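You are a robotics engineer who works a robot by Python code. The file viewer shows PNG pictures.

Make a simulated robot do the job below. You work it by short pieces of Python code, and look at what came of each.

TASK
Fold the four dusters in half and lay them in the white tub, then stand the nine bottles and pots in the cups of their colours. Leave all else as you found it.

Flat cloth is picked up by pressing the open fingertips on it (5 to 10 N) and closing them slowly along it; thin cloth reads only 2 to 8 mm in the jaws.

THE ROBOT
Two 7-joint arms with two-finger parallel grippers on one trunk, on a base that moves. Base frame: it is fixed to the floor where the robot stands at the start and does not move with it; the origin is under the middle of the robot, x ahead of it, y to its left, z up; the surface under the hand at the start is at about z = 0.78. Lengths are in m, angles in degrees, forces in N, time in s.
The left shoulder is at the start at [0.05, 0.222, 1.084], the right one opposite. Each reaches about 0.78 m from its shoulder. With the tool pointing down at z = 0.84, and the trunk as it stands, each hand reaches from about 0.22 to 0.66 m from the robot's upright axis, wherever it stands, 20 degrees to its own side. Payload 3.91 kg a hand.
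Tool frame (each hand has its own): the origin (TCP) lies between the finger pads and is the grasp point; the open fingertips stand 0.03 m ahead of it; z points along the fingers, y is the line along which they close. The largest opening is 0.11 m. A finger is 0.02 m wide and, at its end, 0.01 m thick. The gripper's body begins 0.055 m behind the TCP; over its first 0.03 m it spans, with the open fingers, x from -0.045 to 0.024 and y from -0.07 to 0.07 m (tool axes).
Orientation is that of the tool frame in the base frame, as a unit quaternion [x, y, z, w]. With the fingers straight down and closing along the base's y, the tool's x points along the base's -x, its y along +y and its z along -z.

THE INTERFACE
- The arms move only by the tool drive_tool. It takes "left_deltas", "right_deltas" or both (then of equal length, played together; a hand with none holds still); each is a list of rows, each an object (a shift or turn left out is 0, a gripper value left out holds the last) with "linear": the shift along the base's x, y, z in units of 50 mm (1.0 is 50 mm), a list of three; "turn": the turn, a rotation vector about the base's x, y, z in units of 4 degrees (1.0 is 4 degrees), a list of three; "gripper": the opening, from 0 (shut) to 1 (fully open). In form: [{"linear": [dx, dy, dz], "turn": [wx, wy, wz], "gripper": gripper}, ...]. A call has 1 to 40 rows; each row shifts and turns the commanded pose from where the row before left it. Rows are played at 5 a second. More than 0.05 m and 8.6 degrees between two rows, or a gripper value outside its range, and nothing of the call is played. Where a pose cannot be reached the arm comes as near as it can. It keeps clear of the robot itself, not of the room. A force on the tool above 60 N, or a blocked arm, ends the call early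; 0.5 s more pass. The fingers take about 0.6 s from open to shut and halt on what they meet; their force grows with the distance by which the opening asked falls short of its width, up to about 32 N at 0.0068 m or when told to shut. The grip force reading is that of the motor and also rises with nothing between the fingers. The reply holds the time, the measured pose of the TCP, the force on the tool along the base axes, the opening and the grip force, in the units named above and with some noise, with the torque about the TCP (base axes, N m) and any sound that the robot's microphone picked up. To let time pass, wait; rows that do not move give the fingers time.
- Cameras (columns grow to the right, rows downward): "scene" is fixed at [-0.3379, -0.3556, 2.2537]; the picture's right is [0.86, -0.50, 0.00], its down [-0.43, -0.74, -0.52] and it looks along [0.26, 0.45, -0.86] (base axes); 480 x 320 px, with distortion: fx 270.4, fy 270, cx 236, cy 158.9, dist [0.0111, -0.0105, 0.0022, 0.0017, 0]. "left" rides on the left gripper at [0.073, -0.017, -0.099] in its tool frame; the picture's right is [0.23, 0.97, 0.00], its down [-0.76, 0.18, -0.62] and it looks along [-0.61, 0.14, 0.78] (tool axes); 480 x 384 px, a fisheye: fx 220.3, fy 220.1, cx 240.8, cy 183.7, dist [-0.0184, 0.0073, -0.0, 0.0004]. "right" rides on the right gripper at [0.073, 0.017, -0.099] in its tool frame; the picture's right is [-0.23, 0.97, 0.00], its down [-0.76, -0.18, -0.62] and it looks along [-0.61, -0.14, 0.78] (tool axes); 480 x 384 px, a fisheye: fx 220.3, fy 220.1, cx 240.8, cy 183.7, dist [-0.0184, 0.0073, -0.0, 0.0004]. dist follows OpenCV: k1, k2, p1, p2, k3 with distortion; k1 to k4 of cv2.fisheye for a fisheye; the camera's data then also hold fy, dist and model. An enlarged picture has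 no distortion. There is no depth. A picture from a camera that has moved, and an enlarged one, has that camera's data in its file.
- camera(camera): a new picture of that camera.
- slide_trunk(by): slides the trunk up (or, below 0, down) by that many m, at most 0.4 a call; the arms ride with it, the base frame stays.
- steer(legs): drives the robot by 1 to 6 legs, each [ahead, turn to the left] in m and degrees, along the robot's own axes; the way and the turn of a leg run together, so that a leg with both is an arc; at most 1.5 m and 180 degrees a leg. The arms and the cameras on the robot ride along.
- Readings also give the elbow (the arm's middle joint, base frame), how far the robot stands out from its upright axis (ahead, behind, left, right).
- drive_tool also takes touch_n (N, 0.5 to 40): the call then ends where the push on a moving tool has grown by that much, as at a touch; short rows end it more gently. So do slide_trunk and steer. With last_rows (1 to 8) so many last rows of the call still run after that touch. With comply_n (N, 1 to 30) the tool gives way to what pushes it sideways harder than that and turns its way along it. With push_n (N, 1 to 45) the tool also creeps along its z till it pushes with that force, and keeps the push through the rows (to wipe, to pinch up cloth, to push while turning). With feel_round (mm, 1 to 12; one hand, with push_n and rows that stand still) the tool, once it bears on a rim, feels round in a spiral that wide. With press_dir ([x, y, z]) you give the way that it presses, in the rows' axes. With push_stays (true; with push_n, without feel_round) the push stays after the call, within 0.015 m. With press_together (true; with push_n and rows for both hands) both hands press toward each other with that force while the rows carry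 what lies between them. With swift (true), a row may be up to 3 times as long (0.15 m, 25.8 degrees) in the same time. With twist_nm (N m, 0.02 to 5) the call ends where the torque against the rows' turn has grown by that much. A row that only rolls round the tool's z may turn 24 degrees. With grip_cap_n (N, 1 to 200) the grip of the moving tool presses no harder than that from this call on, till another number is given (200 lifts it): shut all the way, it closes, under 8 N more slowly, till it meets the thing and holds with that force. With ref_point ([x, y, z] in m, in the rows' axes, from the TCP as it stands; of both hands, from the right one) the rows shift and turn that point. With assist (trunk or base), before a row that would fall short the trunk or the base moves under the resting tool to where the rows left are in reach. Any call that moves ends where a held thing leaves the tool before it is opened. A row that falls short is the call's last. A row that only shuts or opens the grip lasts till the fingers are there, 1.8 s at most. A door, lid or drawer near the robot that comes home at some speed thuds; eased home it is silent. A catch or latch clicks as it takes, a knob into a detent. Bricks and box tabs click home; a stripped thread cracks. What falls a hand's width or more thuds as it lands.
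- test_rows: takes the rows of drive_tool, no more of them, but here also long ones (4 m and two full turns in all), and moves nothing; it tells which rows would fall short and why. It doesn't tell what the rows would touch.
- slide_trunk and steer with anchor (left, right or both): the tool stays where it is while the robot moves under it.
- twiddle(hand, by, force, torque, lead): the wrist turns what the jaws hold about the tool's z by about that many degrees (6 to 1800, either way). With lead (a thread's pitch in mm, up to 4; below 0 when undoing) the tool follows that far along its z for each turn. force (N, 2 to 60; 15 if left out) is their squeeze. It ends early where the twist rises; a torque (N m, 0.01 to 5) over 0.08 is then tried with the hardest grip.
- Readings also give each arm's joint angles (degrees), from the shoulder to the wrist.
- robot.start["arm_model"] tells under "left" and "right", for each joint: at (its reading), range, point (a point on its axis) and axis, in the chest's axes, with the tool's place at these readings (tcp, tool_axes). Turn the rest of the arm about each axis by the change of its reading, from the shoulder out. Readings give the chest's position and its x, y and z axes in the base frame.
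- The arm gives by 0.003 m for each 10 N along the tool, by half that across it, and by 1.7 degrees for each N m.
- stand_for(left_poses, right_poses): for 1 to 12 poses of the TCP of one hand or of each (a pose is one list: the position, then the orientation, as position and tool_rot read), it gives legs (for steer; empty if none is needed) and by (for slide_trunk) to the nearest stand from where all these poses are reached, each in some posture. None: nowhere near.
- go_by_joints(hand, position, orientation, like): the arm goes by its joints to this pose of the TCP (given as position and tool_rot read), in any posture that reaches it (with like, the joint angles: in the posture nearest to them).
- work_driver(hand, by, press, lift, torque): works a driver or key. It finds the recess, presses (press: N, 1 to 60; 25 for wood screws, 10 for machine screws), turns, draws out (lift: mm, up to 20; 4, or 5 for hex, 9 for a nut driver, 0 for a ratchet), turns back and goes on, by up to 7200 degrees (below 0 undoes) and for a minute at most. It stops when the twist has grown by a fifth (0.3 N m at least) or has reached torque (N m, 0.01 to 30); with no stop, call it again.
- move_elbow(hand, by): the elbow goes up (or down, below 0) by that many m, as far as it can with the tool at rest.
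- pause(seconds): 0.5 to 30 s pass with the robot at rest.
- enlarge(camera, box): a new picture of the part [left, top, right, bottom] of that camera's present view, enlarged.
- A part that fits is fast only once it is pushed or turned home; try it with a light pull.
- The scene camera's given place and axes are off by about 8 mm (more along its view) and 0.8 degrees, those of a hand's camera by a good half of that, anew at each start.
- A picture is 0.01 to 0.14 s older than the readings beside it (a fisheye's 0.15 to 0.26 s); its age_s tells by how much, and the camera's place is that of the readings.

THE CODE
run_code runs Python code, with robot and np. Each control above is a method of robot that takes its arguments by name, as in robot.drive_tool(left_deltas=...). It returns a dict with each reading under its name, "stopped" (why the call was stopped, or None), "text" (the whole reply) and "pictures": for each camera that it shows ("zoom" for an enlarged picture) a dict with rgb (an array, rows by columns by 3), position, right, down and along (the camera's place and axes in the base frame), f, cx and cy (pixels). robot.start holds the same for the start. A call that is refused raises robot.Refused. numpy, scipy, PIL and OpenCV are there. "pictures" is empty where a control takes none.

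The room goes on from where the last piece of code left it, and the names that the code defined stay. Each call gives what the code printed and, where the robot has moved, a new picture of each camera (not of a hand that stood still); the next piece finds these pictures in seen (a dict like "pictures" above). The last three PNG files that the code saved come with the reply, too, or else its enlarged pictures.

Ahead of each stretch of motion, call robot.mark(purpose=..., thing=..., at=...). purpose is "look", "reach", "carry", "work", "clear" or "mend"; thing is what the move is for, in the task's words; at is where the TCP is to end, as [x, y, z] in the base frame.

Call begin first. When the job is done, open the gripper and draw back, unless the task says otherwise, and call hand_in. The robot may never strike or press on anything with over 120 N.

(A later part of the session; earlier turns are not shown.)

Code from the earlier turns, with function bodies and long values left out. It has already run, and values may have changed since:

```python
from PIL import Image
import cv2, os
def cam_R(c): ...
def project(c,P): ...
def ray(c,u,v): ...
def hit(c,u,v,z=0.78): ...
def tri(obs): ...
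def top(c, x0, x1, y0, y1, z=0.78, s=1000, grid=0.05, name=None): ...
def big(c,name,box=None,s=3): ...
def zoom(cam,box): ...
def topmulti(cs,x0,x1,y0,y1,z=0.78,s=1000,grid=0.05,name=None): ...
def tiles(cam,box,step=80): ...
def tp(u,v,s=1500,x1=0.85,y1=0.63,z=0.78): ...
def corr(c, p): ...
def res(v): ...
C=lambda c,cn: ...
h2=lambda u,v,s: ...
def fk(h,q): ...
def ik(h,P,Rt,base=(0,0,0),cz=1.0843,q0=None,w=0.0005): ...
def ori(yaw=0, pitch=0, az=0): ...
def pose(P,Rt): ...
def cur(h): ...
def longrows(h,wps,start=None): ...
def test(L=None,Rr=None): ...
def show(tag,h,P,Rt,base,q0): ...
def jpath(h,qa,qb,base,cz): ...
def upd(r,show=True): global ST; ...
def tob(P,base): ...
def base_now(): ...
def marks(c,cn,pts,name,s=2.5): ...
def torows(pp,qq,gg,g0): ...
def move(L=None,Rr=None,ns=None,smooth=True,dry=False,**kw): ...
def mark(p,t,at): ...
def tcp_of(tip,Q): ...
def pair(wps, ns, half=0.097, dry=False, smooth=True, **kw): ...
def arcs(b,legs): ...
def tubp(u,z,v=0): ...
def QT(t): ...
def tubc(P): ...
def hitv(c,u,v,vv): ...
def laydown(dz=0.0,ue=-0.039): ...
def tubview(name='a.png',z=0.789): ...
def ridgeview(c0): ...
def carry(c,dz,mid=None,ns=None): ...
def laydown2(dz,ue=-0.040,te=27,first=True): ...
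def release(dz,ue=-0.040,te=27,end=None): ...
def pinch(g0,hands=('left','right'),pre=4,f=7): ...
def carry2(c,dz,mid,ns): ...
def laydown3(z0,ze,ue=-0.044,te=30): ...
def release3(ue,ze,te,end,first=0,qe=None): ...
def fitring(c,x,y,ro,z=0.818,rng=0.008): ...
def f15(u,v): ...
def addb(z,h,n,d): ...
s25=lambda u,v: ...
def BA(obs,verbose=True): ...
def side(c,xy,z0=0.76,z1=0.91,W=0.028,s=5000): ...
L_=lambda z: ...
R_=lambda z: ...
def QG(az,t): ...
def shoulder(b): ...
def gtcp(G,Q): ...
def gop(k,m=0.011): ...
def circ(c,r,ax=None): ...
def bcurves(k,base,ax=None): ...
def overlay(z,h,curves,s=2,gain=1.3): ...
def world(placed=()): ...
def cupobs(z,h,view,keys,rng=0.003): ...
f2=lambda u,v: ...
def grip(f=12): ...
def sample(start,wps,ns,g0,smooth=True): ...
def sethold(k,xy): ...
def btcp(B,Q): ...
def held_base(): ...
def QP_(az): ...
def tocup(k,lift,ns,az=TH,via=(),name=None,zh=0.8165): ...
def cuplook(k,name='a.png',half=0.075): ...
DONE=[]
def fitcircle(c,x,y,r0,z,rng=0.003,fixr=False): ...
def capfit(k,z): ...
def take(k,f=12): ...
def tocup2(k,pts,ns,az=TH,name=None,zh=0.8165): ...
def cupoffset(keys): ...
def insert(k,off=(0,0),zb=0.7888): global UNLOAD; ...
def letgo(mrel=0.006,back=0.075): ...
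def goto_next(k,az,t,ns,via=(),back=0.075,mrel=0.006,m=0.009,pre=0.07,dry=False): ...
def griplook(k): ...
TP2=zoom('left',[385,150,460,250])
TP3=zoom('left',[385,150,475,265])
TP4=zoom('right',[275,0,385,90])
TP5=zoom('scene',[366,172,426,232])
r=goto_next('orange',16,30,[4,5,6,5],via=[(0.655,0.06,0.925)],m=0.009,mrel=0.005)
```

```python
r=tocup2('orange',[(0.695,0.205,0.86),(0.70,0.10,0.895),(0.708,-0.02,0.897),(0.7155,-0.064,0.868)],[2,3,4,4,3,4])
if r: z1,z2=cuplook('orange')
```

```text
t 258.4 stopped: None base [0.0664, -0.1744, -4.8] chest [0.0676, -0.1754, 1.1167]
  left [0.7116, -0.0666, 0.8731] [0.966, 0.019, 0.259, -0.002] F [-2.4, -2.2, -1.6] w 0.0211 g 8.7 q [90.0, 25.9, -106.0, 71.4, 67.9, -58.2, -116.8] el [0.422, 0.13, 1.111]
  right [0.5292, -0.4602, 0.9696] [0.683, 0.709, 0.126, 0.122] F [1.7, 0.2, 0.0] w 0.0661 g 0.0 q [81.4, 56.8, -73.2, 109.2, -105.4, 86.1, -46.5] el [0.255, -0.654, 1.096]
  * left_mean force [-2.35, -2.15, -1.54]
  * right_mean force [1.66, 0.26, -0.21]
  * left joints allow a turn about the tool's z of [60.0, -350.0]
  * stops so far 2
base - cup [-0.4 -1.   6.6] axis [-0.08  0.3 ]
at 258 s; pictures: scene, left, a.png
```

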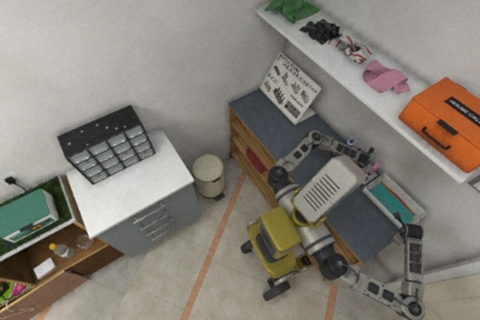

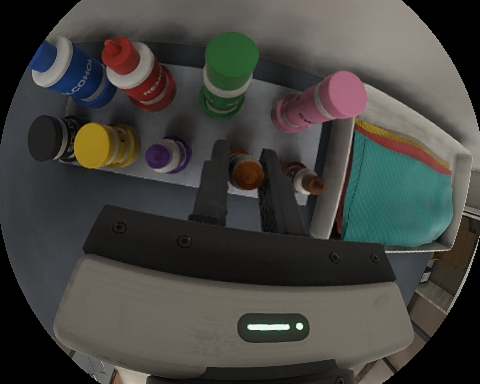

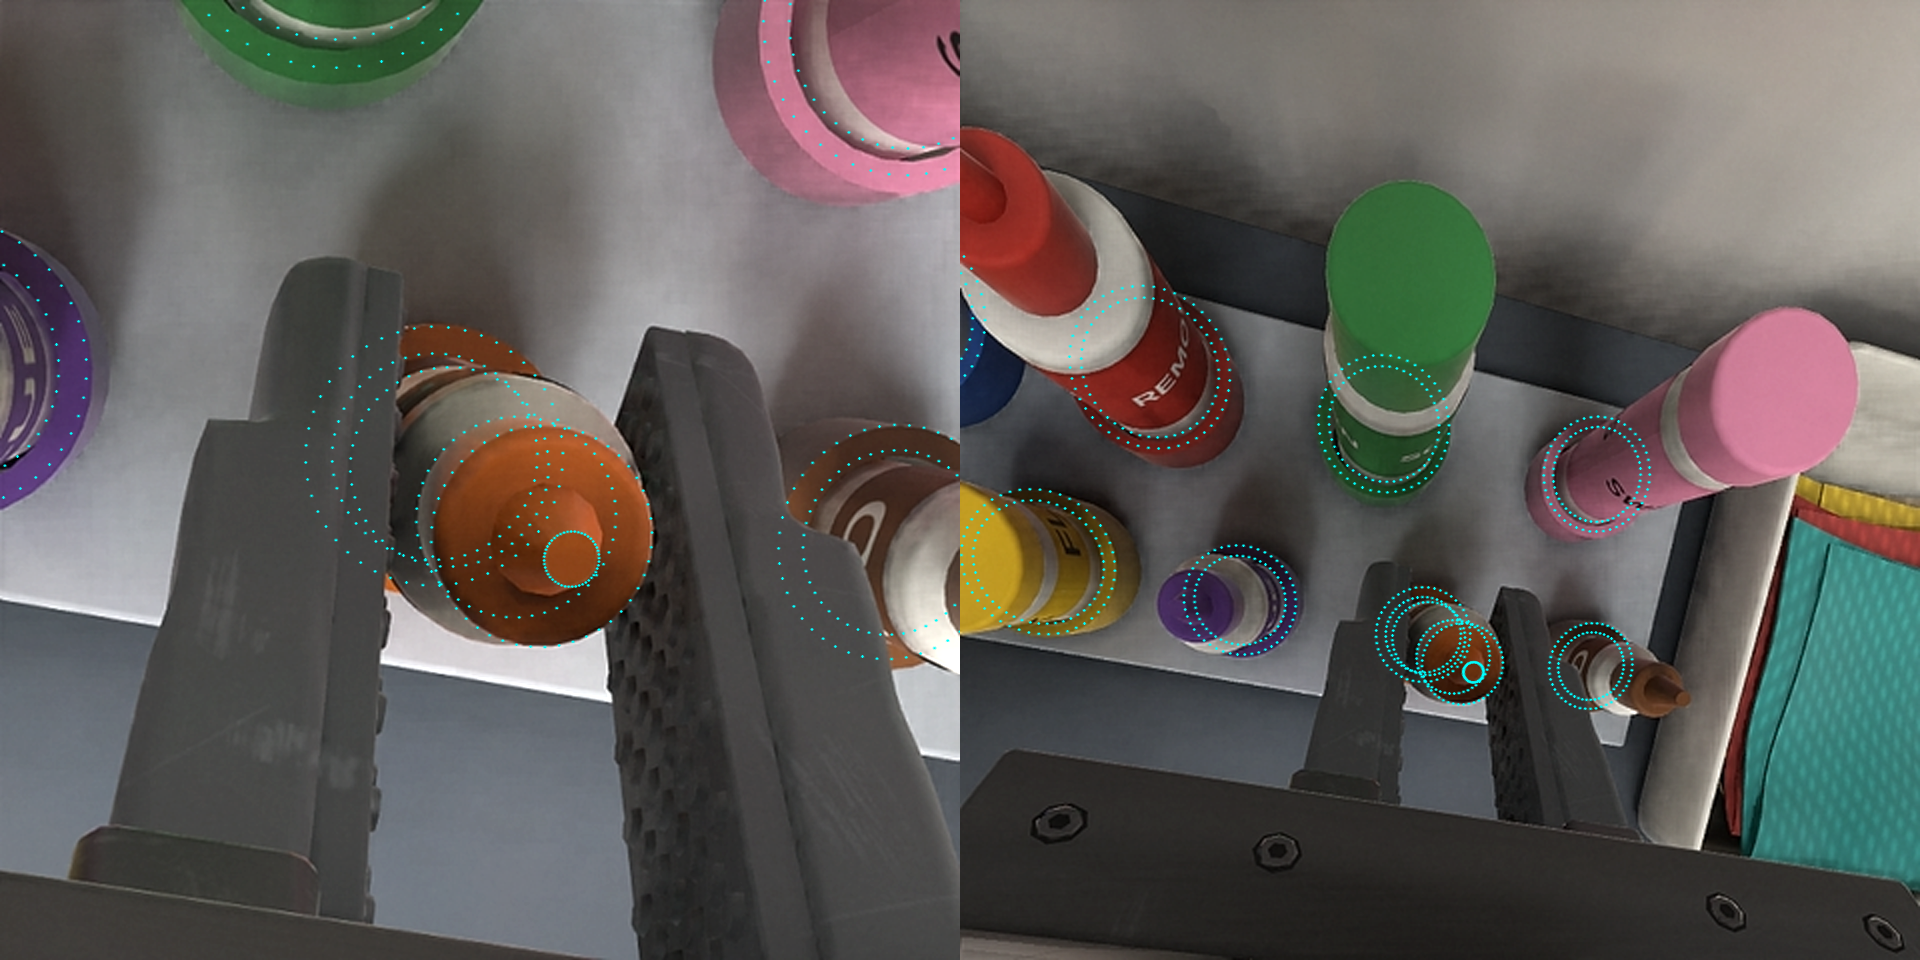

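```python
r,B=insert('orange',(-0.3,-0.2))
z1,z2=cuplook('orange')
```

```text
t 260.6 stopped: stopped in row 7 (left hand): the force on the tool changed by as much as was asked; the commanded pose now lies on the row's line, as far along as the tool got base [0.0664, -0.1744, -4.8] chest [0.0676, -0.1754, 1.1167]
  left [0.7114, -0.0654, 0.8485] [0.966, 0.019, 0.259, -0.002] F [-2.7, -1.4, 1.3] w 0.0209 g 8.4 q [87.3, 25.3, -106.5, 69.9, 65.9, -56.0, -116.0] el [0.422, 0.127, 1.098]
  right [0.5291, -0.4602, 0.9695] [0.683, 0.71, 0.125, 0.122] F [1.5, -0.2, -0.9] w 0.0661 g 0.1 q [81.4, 56.8, -73.2, 109.2, -105.4, 86.1, -46.5] el [0.255, -0.654, 1.096]
  * left joints allow a turn about the tool's z of [60.0, -350.0]
  * stops so far 2
  * stopped in row 7 (left hand) the force on the tool changed by as much as was asked; the commanded pose now lies on the row's line, as far along as the tool got
base now [ 0.716 -0.066  0.792] off cup [-0.6  0.2]
base - cup [ -0.6   0.2 -18. ] axis [-0.08  0.3 ]
at 261 s; pictures: scene, left, a.png
```

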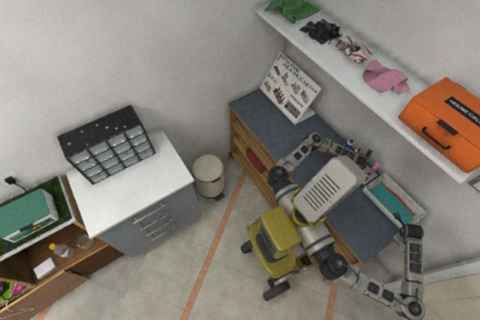

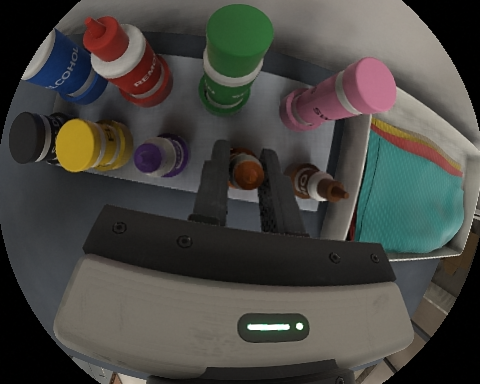

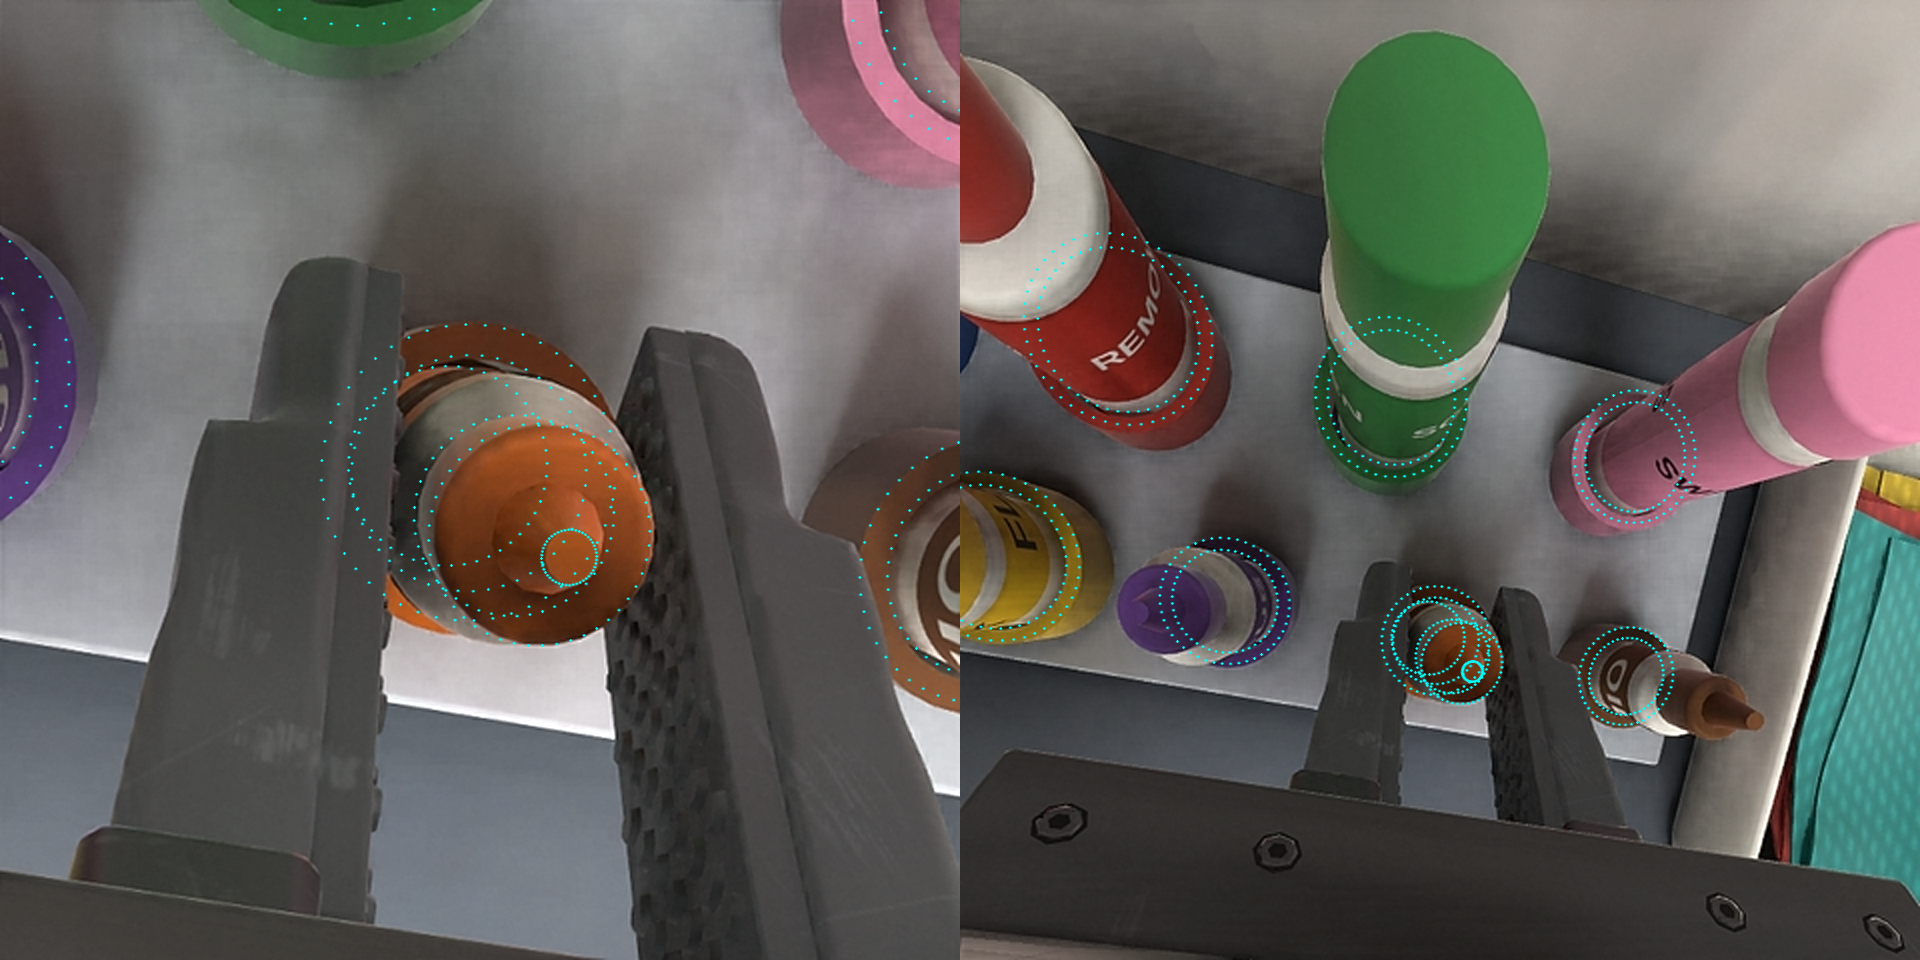

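```python
DONE.append('orange')
pl,ql=cur('left'); z0=ql.apply([0,0,1])
Pend=np.array([0.57,-0.02,0.975]); Qend=QG(-5,45)
def wp():
    pl,ql=cur('left'); z0=ql.apply([0,0,1])
    return [(pl-0.075*z0,ql),(Pend,Qend,1.0)]
move(wp(),ns=[4,6],dry=True)
letgo(0.005)
mark('clear','orange bottle',Pend)
r=move(wp(),ns=[4,6])
```

```text
TEST: every row is in reach
t 263.3 stopped: None base [0.0664, -0.1744, -4.8] chest [0.0676, -0.1754, 1.1162]
  left [0.5691, -0.0199, 0.9751] [0.923, -0.038, 0.382, 0.015] F [-0.7, -1.9, -1.8] w 0.11 g 0.1 q [103.4, 55.3, -106.8, 125.7, 47.8, -69.2, -98.3] el [0.338, 0.259, 1.154]
  right [0.5292, -0.4602, 0.9696] [0.683, 0.709, 0.126, 0.122] F [1.3, 0.6, -0.9] w 0.0661 g 0.0 q [81.4, 56.8, -73.2, 109.2, -105.3, 86.1, -46.5] el [0.255, -0.654, 1.095]
  * left joints allow a turn about the tool's z of [90.0, -360.0]
  * stops so far 2
at 263 s; pictures: scene, left
```

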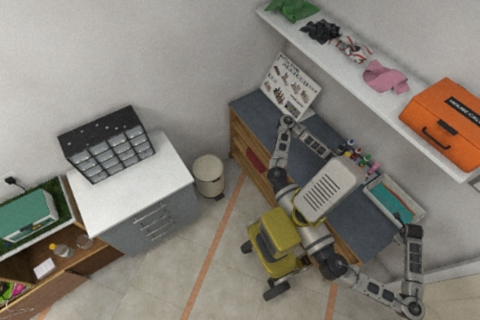

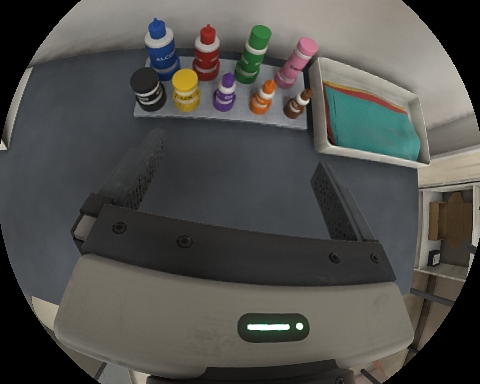

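```python
z1=zoom('left',[120,5,330,140]); z2=zoom('left',[295,45,445,185]); z3=zoom('scene',[220,40,440,270])
pr=robot.camera(camera='right')['pictures']['right']
Image.fromarray(z1['rgb']).save('a.png')
a=Image.fromarray(z2['rgb']); b=Image.fromarray(pr['rgb']).resize((1125,900))
im=Image.new('RGB',(a.width+b.width,max(a.height,b.height))); im.paste(a,(0,0)); im.paste(b,(a.width,0)); im.save('b.png')
Image.fromarray(z3['rgb']).save('c.png')
```

```text
at 263 s; pictures: a.png, b.png, c.png
```

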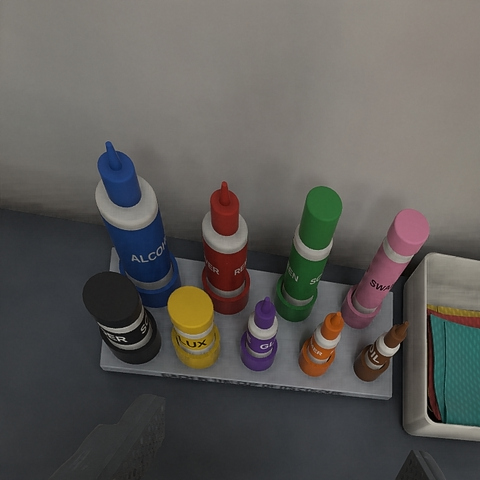

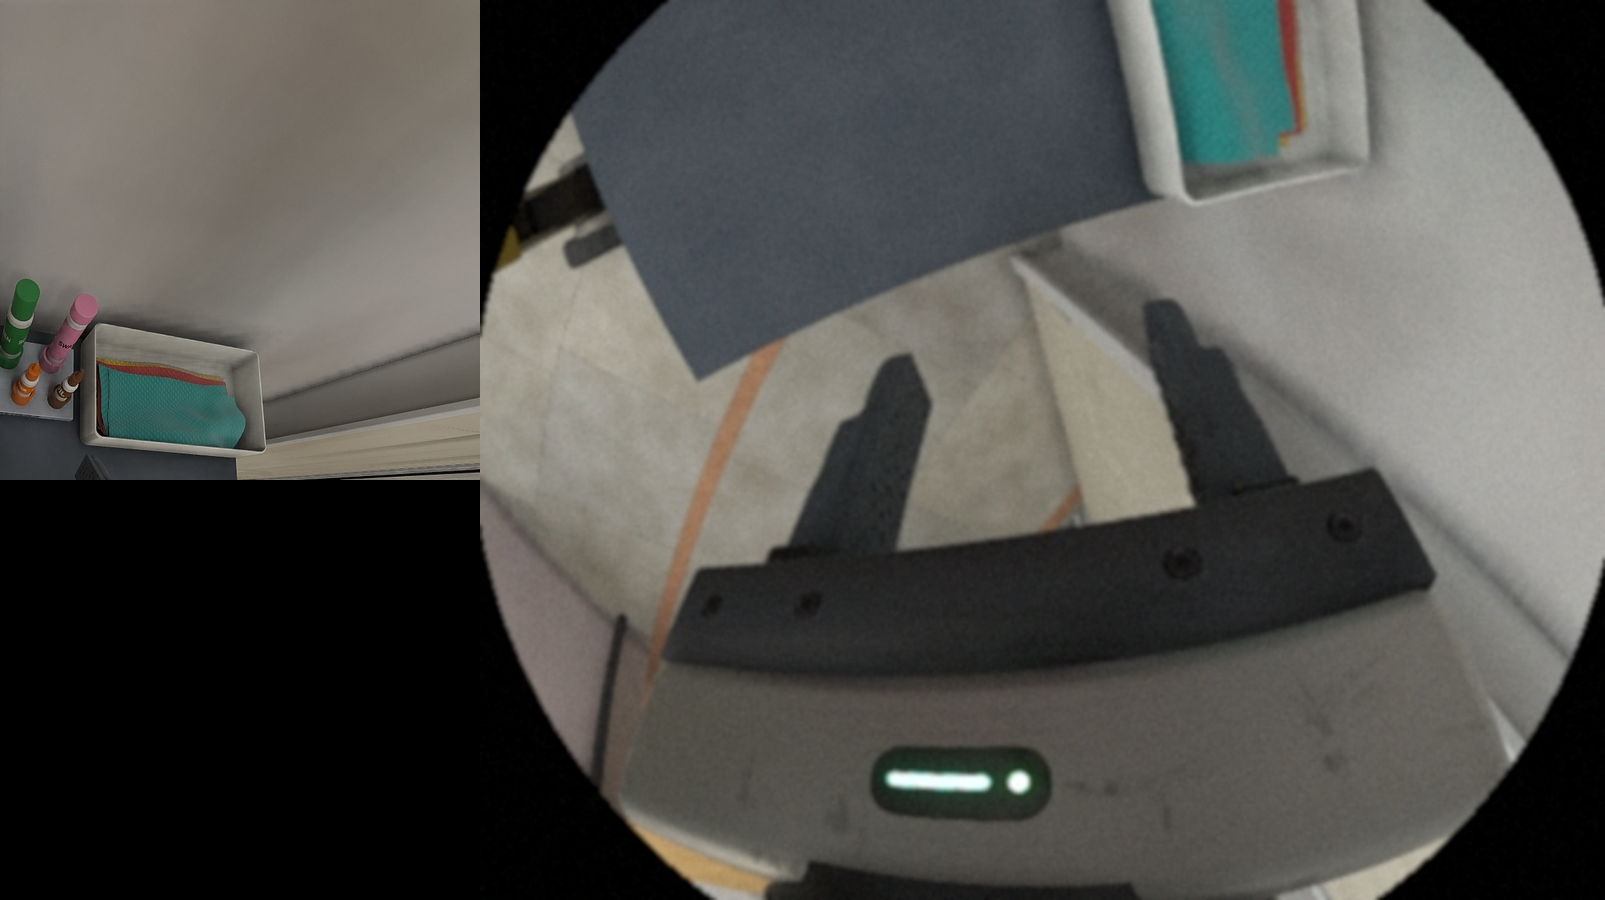

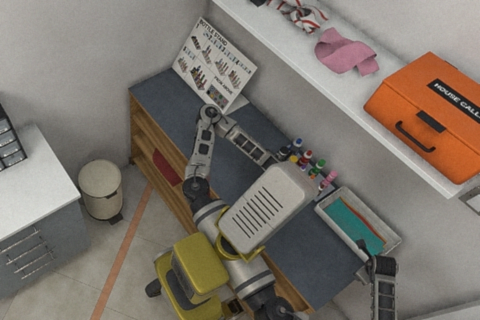

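```python
s0=robot.start['pictures']['scene']['rgb']; s1=robot.camera(camera='scene')['pictures']['scene']['rgb']
box=(215,30,450,290)
a=Image.fromarray(s0).crop(box).resize((940,1040),Image.LANCZOS); b=Image.fromarray(s1).crop(box).resize((940,1040),Image.LANCZOS)
Image.fromarray(np.hstack([np.array(a),np.array(b)])).save('a.png')
Image.fromarray(np.hstack([s0,s1])).resize((1920,640),Image.LANCZOS).save('b.png')
```

```text
at 263 s; pictures: a.png, b.png
```

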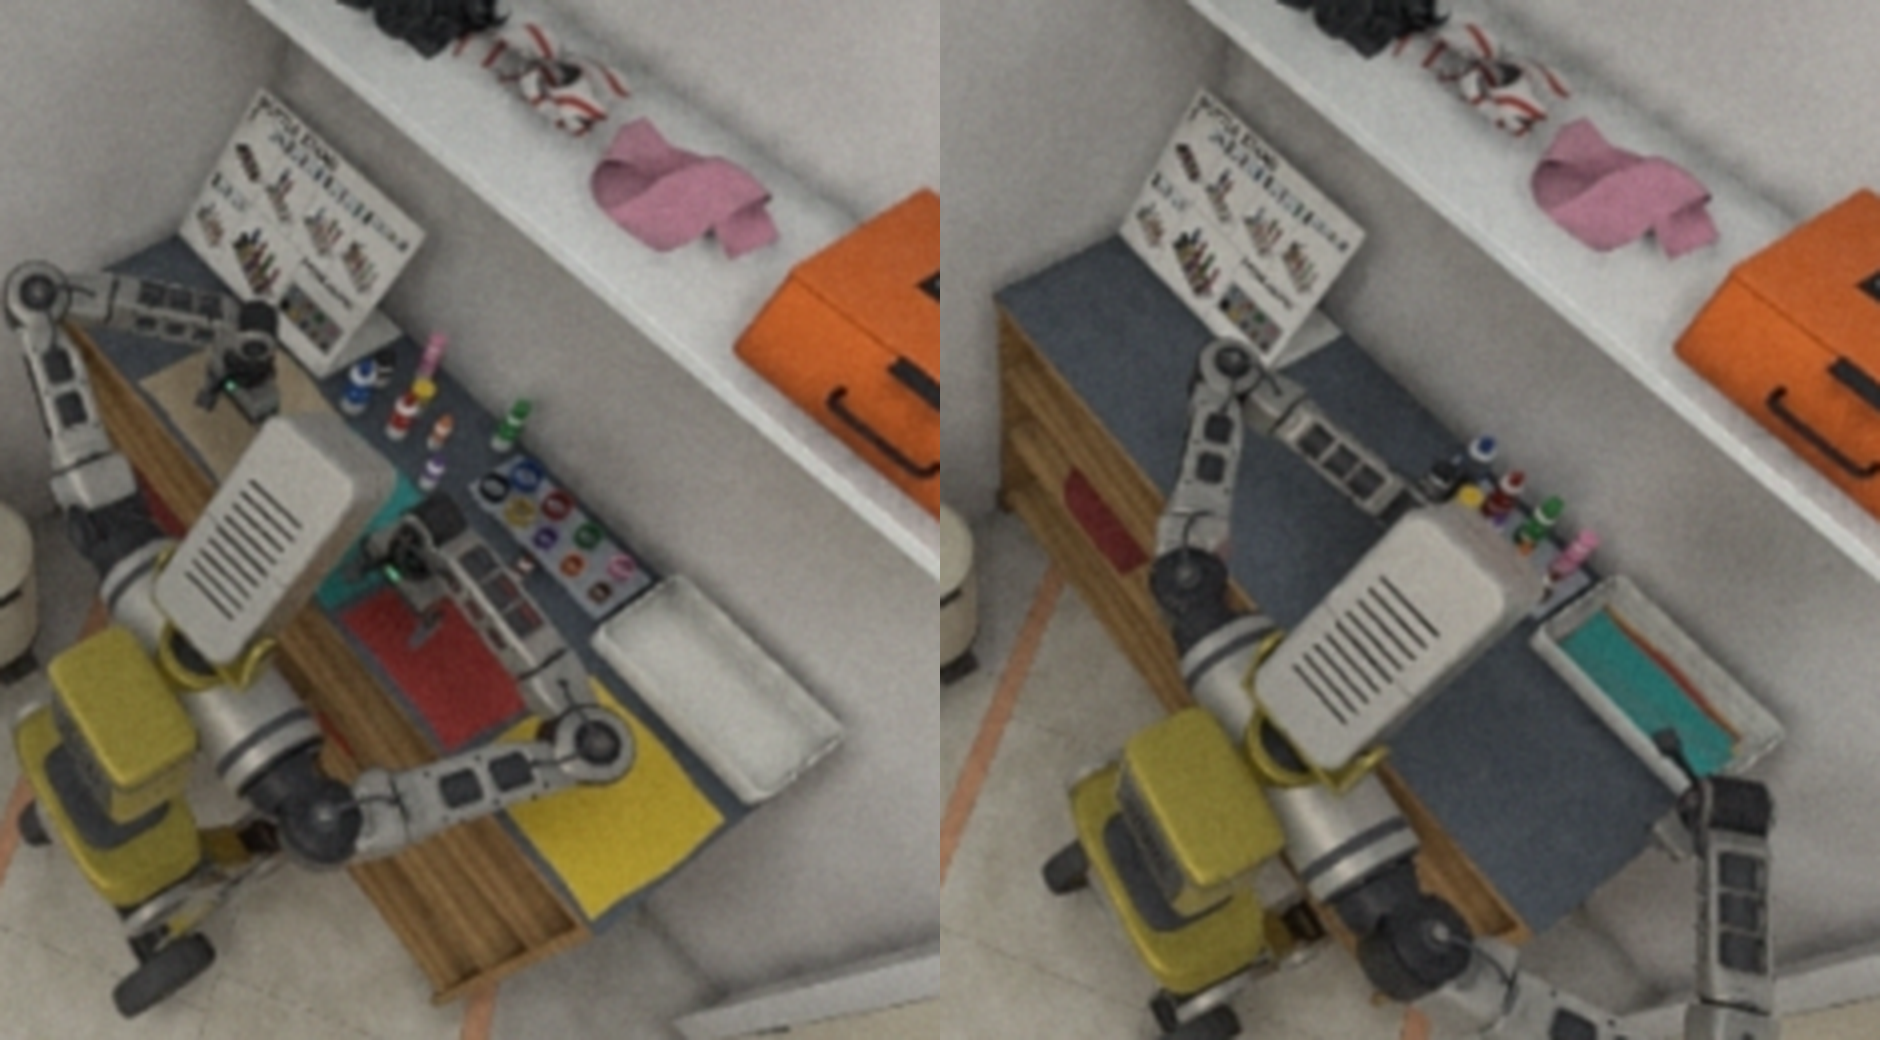

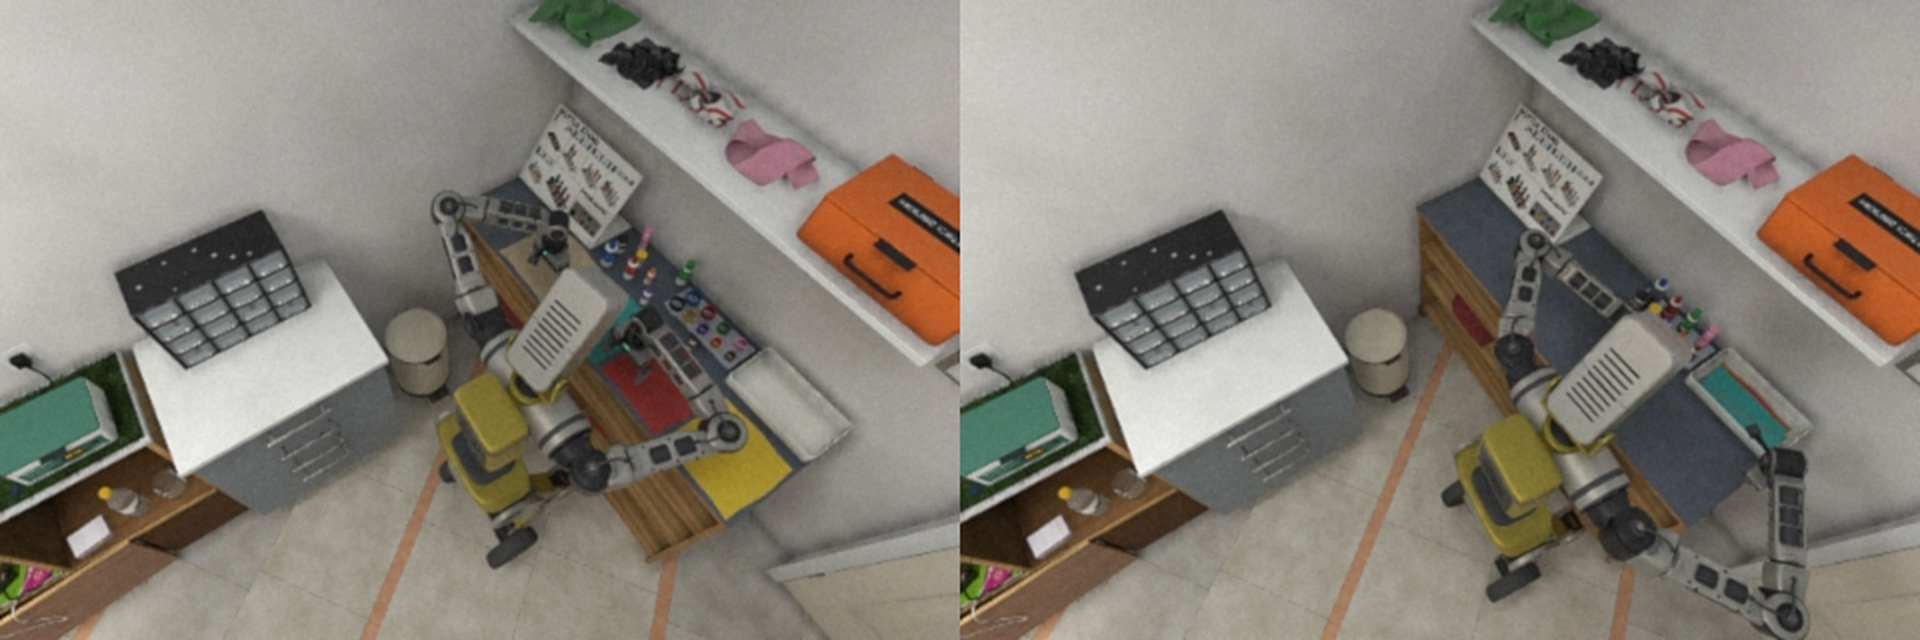

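Request:
hand_in()

```text
Handed in.
```

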